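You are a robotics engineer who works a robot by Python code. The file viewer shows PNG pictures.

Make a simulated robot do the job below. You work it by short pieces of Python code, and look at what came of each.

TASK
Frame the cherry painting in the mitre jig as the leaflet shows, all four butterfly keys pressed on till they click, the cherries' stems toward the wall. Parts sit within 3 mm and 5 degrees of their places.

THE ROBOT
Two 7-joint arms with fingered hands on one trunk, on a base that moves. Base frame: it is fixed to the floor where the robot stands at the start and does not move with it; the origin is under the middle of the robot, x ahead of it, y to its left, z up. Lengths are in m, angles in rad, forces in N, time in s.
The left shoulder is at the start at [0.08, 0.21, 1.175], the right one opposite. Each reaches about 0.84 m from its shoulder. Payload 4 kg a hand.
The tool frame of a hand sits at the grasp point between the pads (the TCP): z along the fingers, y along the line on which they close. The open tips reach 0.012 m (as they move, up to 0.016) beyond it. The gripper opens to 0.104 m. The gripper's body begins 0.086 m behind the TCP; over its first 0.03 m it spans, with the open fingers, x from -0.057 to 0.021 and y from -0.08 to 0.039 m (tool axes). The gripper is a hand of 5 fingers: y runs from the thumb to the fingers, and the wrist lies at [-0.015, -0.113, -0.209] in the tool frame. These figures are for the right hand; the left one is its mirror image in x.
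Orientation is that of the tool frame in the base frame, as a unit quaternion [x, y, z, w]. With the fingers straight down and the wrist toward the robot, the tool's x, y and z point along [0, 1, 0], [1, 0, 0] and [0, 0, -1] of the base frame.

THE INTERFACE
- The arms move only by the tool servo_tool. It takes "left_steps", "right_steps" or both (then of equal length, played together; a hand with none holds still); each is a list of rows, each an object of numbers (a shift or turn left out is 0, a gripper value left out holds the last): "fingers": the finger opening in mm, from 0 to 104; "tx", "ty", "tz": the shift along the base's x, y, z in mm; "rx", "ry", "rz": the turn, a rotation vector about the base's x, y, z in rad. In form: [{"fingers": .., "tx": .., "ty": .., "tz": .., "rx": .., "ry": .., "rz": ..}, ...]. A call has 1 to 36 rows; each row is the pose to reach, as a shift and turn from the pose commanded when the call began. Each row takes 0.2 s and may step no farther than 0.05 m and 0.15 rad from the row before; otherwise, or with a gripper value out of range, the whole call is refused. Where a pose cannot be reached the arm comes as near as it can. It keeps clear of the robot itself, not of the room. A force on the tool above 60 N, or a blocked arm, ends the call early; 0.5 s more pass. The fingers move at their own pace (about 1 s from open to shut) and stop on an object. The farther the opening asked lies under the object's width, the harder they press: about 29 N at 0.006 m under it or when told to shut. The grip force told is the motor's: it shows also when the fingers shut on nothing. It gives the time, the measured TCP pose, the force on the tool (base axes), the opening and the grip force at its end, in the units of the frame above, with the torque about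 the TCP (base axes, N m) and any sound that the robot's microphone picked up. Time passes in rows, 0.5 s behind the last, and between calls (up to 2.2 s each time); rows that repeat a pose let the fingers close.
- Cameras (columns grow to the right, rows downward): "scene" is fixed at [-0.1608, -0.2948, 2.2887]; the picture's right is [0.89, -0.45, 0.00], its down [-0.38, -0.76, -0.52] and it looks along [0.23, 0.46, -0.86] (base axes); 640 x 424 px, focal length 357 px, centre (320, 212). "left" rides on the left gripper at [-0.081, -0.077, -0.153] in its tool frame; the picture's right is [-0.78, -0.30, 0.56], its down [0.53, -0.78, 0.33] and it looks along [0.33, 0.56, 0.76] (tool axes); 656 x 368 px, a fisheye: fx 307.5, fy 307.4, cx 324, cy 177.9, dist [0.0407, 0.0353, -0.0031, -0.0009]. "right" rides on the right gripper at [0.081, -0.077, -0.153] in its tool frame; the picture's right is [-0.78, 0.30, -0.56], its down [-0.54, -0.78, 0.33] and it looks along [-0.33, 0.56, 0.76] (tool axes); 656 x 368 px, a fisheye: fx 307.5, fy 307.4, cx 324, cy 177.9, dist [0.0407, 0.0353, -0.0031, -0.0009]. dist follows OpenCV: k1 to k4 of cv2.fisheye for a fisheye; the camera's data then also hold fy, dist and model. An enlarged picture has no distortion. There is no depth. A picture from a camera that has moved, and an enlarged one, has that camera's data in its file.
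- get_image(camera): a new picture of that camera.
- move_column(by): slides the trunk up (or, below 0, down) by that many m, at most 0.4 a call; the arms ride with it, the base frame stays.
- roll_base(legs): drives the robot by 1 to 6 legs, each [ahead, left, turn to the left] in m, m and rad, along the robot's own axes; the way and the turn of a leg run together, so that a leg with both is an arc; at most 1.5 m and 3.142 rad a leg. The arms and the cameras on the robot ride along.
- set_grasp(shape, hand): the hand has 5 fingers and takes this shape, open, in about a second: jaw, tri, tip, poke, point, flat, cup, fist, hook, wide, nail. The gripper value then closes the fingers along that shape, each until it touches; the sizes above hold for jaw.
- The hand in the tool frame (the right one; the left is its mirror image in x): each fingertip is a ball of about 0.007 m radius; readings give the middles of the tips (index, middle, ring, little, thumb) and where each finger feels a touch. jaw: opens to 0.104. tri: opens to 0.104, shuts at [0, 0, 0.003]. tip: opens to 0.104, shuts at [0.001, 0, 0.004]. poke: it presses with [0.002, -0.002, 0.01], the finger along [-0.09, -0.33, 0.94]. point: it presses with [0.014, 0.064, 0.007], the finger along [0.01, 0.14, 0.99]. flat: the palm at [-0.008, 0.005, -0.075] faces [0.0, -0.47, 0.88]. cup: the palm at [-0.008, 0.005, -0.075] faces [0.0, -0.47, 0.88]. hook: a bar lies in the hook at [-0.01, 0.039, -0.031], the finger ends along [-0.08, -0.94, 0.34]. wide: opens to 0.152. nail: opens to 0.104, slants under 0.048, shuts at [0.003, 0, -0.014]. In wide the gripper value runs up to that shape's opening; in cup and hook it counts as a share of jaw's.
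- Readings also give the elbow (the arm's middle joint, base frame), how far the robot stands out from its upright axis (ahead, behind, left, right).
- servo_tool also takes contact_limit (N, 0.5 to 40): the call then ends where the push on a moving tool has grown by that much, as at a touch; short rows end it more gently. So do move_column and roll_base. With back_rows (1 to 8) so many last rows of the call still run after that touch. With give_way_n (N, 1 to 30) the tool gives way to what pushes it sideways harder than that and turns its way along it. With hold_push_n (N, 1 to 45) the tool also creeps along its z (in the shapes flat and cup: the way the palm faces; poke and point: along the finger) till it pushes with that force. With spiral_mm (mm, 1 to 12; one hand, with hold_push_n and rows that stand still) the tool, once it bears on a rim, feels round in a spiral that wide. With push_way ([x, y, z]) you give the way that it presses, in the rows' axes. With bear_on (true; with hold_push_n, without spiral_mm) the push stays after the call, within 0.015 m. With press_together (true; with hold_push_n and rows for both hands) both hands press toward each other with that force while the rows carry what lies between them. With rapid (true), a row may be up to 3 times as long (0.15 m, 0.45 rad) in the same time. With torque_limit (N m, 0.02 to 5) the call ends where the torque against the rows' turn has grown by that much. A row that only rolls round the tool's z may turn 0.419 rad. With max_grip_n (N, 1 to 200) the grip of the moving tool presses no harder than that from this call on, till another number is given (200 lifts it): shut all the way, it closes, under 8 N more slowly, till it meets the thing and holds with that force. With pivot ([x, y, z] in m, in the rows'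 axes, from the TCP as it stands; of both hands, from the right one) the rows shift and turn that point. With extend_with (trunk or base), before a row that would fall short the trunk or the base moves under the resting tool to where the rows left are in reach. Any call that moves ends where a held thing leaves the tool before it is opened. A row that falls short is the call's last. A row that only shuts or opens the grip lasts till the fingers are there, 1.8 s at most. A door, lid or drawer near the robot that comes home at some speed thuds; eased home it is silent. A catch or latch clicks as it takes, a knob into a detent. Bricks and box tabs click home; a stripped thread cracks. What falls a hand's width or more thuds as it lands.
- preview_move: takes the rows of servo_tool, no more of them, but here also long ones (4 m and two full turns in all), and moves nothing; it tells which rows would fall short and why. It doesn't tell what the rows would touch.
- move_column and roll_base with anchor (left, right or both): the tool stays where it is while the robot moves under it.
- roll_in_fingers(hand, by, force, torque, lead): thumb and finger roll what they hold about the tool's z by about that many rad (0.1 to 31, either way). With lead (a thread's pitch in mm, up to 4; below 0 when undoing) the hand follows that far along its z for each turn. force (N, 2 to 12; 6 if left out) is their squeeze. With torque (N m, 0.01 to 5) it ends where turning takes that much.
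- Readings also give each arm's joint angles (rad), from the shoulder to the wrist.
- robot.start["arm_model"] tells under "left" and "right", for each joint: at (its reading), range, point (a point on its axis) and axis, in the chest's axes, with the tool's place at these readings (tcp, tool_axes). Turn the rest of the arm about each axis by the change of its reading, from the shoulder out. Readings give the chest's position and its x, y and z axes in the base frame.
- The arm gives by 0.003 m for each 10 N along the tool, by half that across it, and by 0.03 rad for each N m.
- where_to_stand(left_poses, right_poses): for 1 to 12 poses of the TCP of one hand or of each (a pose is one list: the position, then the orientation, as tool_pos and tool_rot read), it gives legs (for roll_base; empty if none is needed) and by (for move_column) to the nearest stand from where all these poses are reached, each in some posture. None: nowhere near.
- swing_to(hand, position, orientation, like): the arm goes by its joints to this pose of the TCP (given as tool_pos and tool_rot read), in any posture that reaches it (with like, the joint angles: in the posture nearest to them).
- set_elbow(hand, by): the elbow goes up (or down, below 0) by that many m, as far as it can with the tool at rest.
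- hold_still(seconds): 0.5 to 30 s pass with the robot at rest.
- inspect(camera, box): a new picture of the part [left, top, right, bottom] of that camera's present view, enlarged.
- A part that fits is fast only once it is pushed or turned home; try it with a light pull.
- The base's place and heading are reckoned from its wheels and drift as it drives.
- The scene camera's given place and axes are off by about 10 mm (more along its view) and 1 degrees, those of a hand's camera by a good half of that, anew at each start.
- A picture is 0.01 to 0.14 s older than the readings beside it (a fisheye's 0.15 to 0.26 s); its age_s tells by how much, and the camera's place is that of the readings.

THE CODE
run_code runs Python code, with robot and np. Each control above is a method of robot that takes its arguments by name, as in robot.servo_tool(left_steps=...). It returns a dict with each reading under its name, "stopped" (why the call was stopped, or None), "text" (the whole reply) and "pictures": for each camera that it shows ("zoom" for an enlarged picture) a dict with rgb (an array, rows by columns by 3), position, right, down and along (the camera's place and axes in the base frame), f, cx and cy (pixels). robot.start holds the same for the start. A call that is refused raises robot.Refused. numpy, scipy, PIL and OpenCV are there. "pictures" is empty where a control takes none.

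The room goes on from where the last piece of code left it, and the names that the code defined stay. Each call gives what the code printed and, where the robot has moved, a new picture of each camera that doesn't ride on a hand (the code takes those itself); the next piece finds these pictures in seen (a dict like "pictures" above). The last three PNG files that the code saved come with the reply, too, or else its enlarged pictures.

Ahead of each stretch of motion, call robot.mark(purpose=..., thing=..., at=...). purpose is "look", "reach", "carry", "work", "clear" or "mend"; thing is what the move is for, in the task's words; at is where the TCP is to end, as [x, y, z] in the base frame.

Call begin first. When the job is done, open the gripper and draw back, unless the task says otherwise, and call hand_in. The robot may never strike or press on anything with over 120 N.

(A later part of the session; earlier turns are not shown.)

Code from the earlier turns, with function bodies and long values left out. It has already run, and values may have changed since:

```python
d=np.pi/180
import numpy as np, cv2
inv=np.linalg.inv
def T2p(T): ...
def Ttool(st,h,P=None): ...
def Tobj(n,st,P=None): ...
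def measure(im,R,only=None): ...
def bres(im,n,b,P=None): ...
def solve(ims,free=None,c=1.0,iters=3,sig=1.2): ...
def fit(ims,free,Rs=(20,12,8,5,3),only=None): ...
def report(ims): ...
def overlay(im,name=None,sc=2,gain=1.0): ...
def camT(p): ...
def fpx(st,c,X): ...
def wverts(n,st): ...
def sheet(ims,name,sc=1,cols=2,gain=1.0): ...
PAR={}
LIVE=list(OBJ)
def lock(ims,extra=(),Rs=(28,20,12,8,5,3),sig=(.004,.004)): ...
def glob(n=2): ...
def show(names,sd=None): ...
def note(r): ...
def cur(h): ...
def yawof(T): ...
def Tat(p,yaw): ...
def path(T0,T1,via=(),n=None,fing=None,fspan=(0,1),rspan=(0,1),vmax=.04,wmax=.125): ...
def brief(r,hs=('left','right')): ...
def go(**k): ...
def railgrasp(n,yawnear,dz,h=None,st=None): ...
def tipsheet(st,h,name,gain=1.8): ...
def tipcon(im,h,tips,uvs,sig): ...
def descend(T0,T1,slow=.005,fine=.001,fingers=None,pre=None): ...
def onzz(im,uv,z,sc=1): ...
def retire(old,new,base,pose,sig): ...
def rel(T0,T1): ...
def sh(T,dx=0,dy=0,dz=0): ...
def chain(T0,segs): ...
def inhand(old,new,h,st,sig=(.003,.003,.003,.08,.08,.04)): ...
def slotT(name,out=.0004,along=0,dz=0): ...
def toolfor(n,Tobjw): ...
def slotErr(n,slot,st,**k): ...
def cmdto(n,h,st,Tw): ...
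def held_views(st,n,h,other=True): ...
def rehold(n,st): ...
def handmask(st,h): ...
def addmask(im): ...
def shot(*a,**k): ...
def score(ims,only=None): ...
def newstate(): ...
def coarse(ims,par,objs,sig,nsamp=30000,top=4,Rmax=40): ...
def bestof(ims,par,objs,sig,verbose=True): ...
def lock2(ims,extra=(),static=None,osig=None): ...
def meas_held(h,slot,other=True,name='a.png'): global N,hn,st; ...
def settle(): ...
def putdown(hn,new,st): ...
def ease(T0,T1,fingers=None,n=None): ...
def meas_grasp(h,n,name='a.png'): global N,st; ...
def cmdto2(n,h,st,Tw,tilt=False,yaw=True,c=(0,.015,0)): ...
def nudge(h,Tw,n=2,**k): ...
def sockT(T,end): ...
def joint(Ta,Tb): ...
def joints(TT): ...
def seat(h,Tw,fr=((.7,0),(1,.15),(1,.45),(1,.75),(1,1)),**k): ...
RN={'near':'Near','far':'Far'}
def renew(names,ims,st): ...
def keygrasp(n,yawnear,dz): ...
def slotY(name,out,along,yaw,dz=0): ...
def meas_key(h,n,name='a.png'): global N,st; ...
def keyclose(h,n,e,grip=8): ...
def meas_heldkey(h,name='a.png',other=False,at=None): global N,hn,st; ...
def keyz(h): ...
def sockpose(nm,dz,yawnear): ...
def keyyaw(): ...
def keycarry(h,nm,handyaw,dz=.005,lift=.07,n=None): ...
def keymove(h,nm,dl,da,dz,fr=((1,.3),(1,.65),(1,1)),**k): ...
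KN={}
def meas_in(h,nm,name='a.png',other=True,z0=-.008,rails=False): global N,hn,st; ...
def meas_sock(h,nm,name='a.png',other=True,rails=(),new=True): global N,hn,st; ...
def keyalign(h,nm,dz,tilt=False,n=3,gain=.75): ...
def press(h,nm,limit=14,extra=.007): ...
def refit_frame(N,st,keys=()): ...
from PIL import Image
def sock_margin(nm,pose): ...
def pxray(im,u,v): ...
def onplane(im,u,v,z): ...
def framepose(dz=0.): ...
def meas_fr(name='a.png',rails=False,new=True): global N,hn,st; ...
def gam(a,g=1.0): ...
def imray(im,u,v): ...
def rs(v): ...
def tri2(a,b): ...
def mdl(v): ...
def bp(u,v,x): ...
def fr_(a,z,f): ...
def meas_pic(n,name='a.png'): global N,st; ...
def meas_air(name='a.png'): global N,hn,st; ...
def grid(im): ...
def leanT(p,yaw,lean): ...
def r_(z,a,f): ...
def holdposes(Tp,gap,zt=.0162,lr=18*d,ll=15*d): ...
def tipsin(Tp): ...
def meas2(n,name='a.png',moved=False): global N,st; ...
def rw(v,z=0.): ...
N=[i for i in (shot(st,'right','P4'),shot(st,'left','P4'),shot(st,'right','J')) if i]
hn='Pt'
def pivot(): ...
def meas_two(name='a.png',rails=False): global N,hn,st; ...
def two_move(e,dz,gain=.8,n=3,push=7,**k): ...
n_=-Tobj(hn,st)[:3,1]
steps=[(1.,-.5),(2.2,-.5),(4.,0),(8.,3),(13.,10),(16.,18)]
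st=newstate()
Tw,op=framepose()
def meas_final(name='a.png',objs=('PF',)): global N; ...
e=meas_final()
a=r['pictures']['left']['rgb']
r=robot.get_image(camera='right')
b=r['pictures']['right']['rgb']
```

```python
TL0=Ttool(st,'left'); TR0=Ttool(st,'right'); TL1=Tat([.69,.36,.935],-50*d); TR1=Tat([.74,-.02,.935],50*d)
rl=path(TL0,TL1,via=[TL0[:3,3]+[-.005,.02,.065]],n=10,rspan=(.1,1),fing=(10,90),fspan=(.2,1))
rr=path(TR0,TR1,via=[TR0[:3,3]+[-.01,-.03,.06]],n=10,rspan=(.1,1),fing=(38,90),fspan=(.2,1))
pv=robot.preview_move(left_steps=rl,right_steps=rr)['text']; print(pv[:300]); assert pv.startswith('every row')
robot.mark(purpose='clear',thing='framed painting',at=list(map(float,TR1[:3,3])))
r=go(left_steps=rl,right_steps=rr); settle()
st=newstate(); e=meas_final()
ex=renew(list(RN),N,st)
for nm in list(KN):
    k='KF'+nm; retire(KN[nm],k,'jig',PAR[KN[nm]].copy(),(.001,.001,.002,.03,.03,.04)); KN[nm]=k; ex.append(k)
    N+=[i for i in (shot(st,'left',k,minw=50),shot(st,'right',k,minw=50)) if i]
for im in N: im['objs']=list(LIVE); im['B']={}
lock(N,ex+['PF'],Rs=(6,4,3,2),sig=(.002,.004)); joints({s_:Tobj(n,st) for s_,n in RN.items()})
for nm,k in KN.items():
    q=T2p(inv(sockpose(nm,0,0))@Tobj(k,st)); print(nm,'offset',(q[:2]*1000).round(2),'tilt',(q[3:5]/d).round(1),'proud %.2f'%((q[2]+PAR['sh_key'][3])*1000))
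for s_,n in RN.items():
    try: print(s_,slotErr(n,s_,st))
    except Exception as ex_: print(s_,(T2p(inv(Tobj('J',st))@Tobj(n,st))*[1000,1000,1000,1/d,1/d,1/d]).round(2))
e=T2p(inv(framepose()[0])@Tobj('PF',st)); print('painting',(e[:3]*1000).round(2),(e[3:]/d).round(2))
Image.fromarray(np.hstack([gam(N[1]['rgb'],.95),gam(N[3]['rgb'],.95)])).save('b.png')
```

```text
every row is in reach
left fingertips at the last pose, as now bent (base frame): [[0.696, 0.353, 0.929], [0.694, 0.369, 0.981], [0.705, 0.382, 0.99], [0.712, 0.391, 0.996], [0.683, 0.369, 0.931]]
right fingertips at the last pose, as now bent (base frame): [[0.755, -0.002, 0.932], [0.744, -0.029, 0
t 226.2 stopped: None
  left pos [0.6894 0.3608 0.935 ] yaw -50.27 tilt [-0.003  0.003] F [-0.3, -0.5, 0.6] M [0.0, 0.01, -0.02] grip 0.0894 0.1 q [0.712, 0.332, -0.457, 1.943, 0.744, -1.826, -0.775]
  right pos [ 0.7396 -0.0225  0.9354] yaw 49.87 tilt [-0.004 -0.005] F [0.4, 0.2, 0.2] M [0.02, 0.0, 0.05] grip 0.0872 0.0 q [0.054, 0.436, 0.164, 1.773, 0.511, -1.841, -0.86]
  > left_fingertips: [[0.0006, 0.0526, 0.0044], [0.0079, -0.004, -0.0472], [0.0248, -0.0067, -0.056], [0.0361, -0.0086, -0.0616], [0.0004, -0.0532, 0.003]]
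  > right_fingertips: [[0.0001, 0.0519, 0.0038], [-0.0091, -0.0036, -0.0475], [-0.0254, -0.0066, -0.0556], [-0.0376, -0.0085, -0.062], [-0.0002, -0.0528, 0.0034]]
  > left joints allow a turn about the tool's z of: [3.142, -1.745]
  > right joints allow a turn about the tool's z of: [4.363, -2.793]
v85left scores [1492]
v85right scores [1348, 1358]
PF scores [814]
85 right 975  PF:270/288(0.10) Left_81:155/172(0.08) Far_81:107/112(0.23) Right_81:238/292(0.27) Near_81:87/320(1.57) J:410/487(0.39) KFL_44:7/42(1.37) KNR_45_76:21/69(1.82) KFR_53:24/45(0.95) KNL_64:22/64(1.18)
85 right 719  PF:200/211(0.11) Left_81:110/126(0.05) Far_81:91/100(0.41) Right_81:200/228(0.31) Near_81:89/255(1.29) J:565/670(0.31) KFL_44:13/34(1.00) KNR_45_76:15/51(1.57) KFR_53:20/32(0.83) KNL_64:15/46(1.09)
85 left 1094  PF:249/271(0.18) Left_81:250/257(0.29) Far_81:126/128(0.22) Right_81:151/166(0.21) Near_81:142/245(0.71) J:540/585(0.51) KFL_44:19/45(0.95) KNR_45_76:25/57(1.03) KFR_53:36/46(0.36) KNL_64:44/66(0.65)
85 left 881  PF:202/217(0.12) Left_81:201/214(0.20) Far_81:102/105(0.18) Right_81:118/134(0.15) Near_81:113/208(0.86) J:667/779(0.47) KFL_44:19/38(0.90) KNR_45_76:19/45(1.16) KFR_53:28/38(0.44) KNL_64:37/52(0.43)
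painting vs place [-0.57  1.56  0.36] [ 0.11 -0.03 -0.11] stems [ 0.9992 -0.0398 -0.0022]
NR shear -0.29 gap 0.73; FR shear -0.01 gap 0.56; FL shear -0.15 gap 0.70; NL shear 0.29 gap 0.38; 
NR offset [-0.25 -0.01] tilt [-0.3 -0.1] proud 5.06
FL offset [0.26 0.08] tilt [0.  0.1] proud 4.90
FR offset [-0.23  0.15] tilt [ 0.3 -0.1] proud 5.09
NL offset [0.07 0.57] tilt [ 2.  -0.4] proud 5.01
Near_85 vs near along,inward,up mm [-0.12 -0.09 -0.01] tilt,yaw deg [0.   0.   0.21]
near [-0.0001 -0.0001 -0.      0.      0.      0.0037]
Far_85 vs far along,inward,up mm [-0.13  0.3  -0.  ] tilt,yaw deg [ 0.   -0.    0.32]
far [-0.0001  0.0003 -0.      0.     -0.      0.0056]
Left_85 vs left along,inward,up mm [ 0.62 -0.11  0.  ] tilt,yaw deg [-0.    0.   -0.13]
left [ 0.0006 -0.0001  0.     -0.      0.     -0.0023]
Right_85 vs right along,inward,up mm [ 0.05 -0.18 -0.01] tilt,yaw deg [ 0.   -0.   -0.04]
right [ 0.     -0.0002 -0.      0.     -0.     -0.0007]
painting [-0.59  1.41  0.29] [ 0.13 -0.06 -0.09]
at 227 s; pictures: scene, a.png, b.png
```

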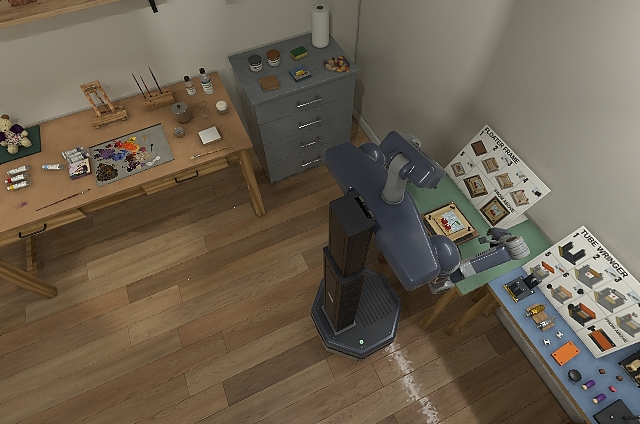

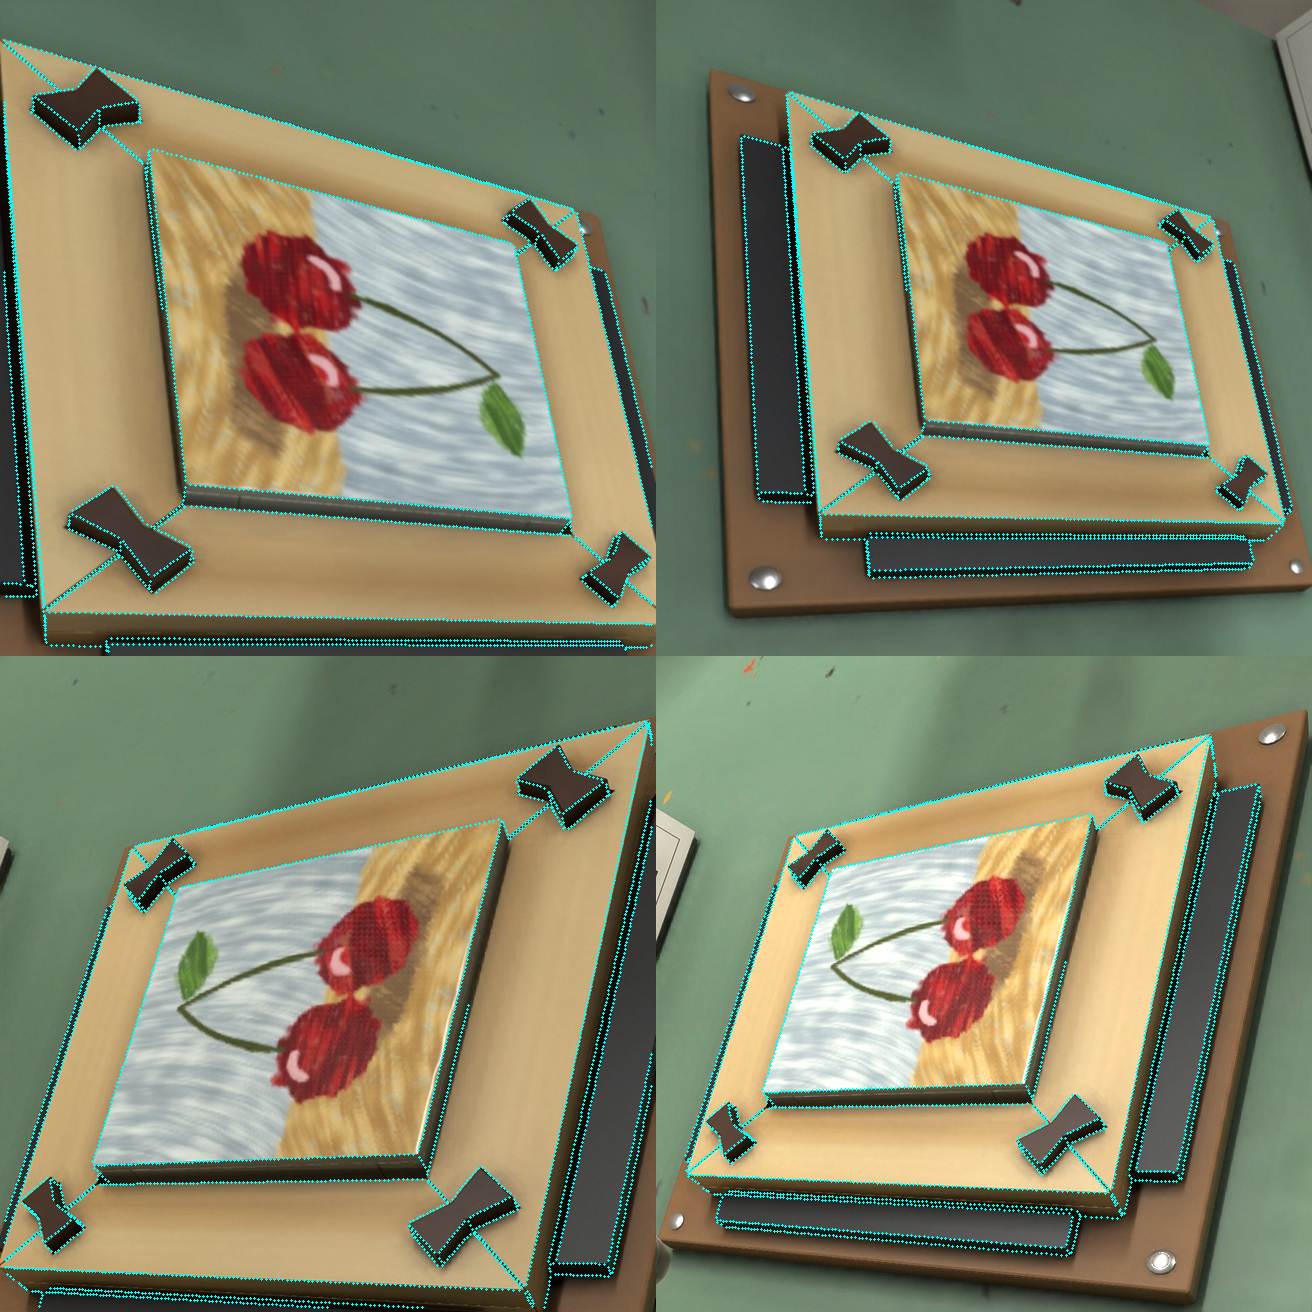

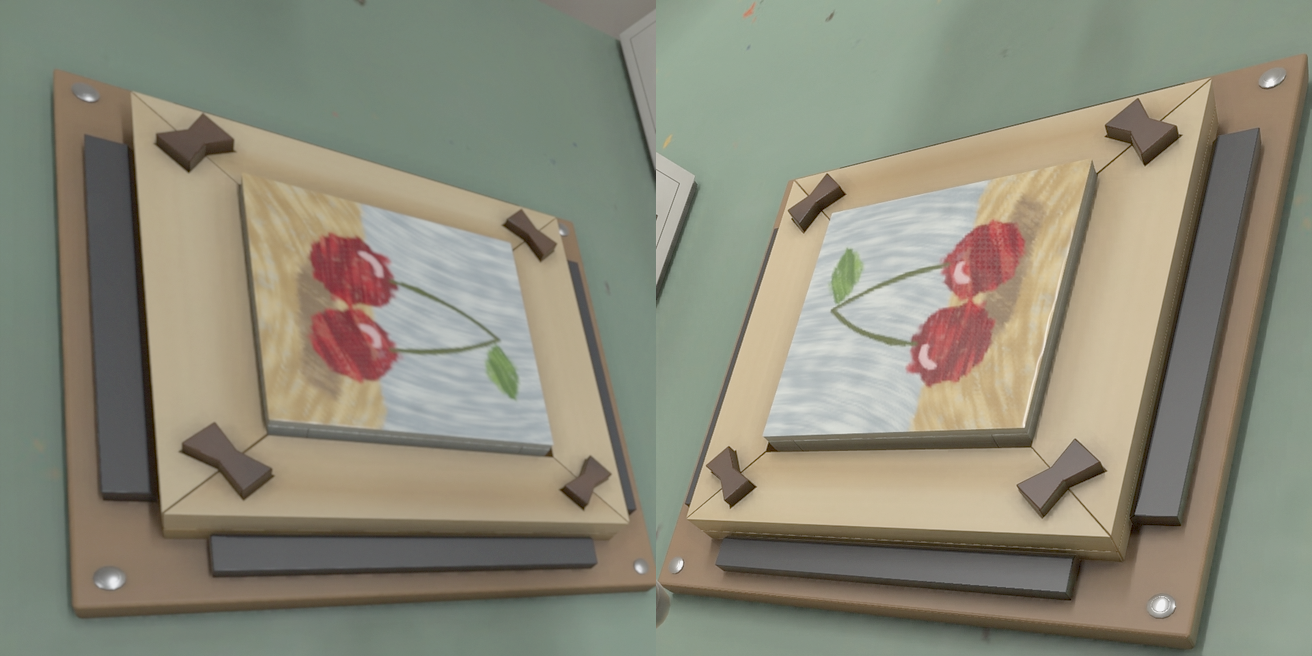

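Request:
hand_in()

```text
Handed in.
```

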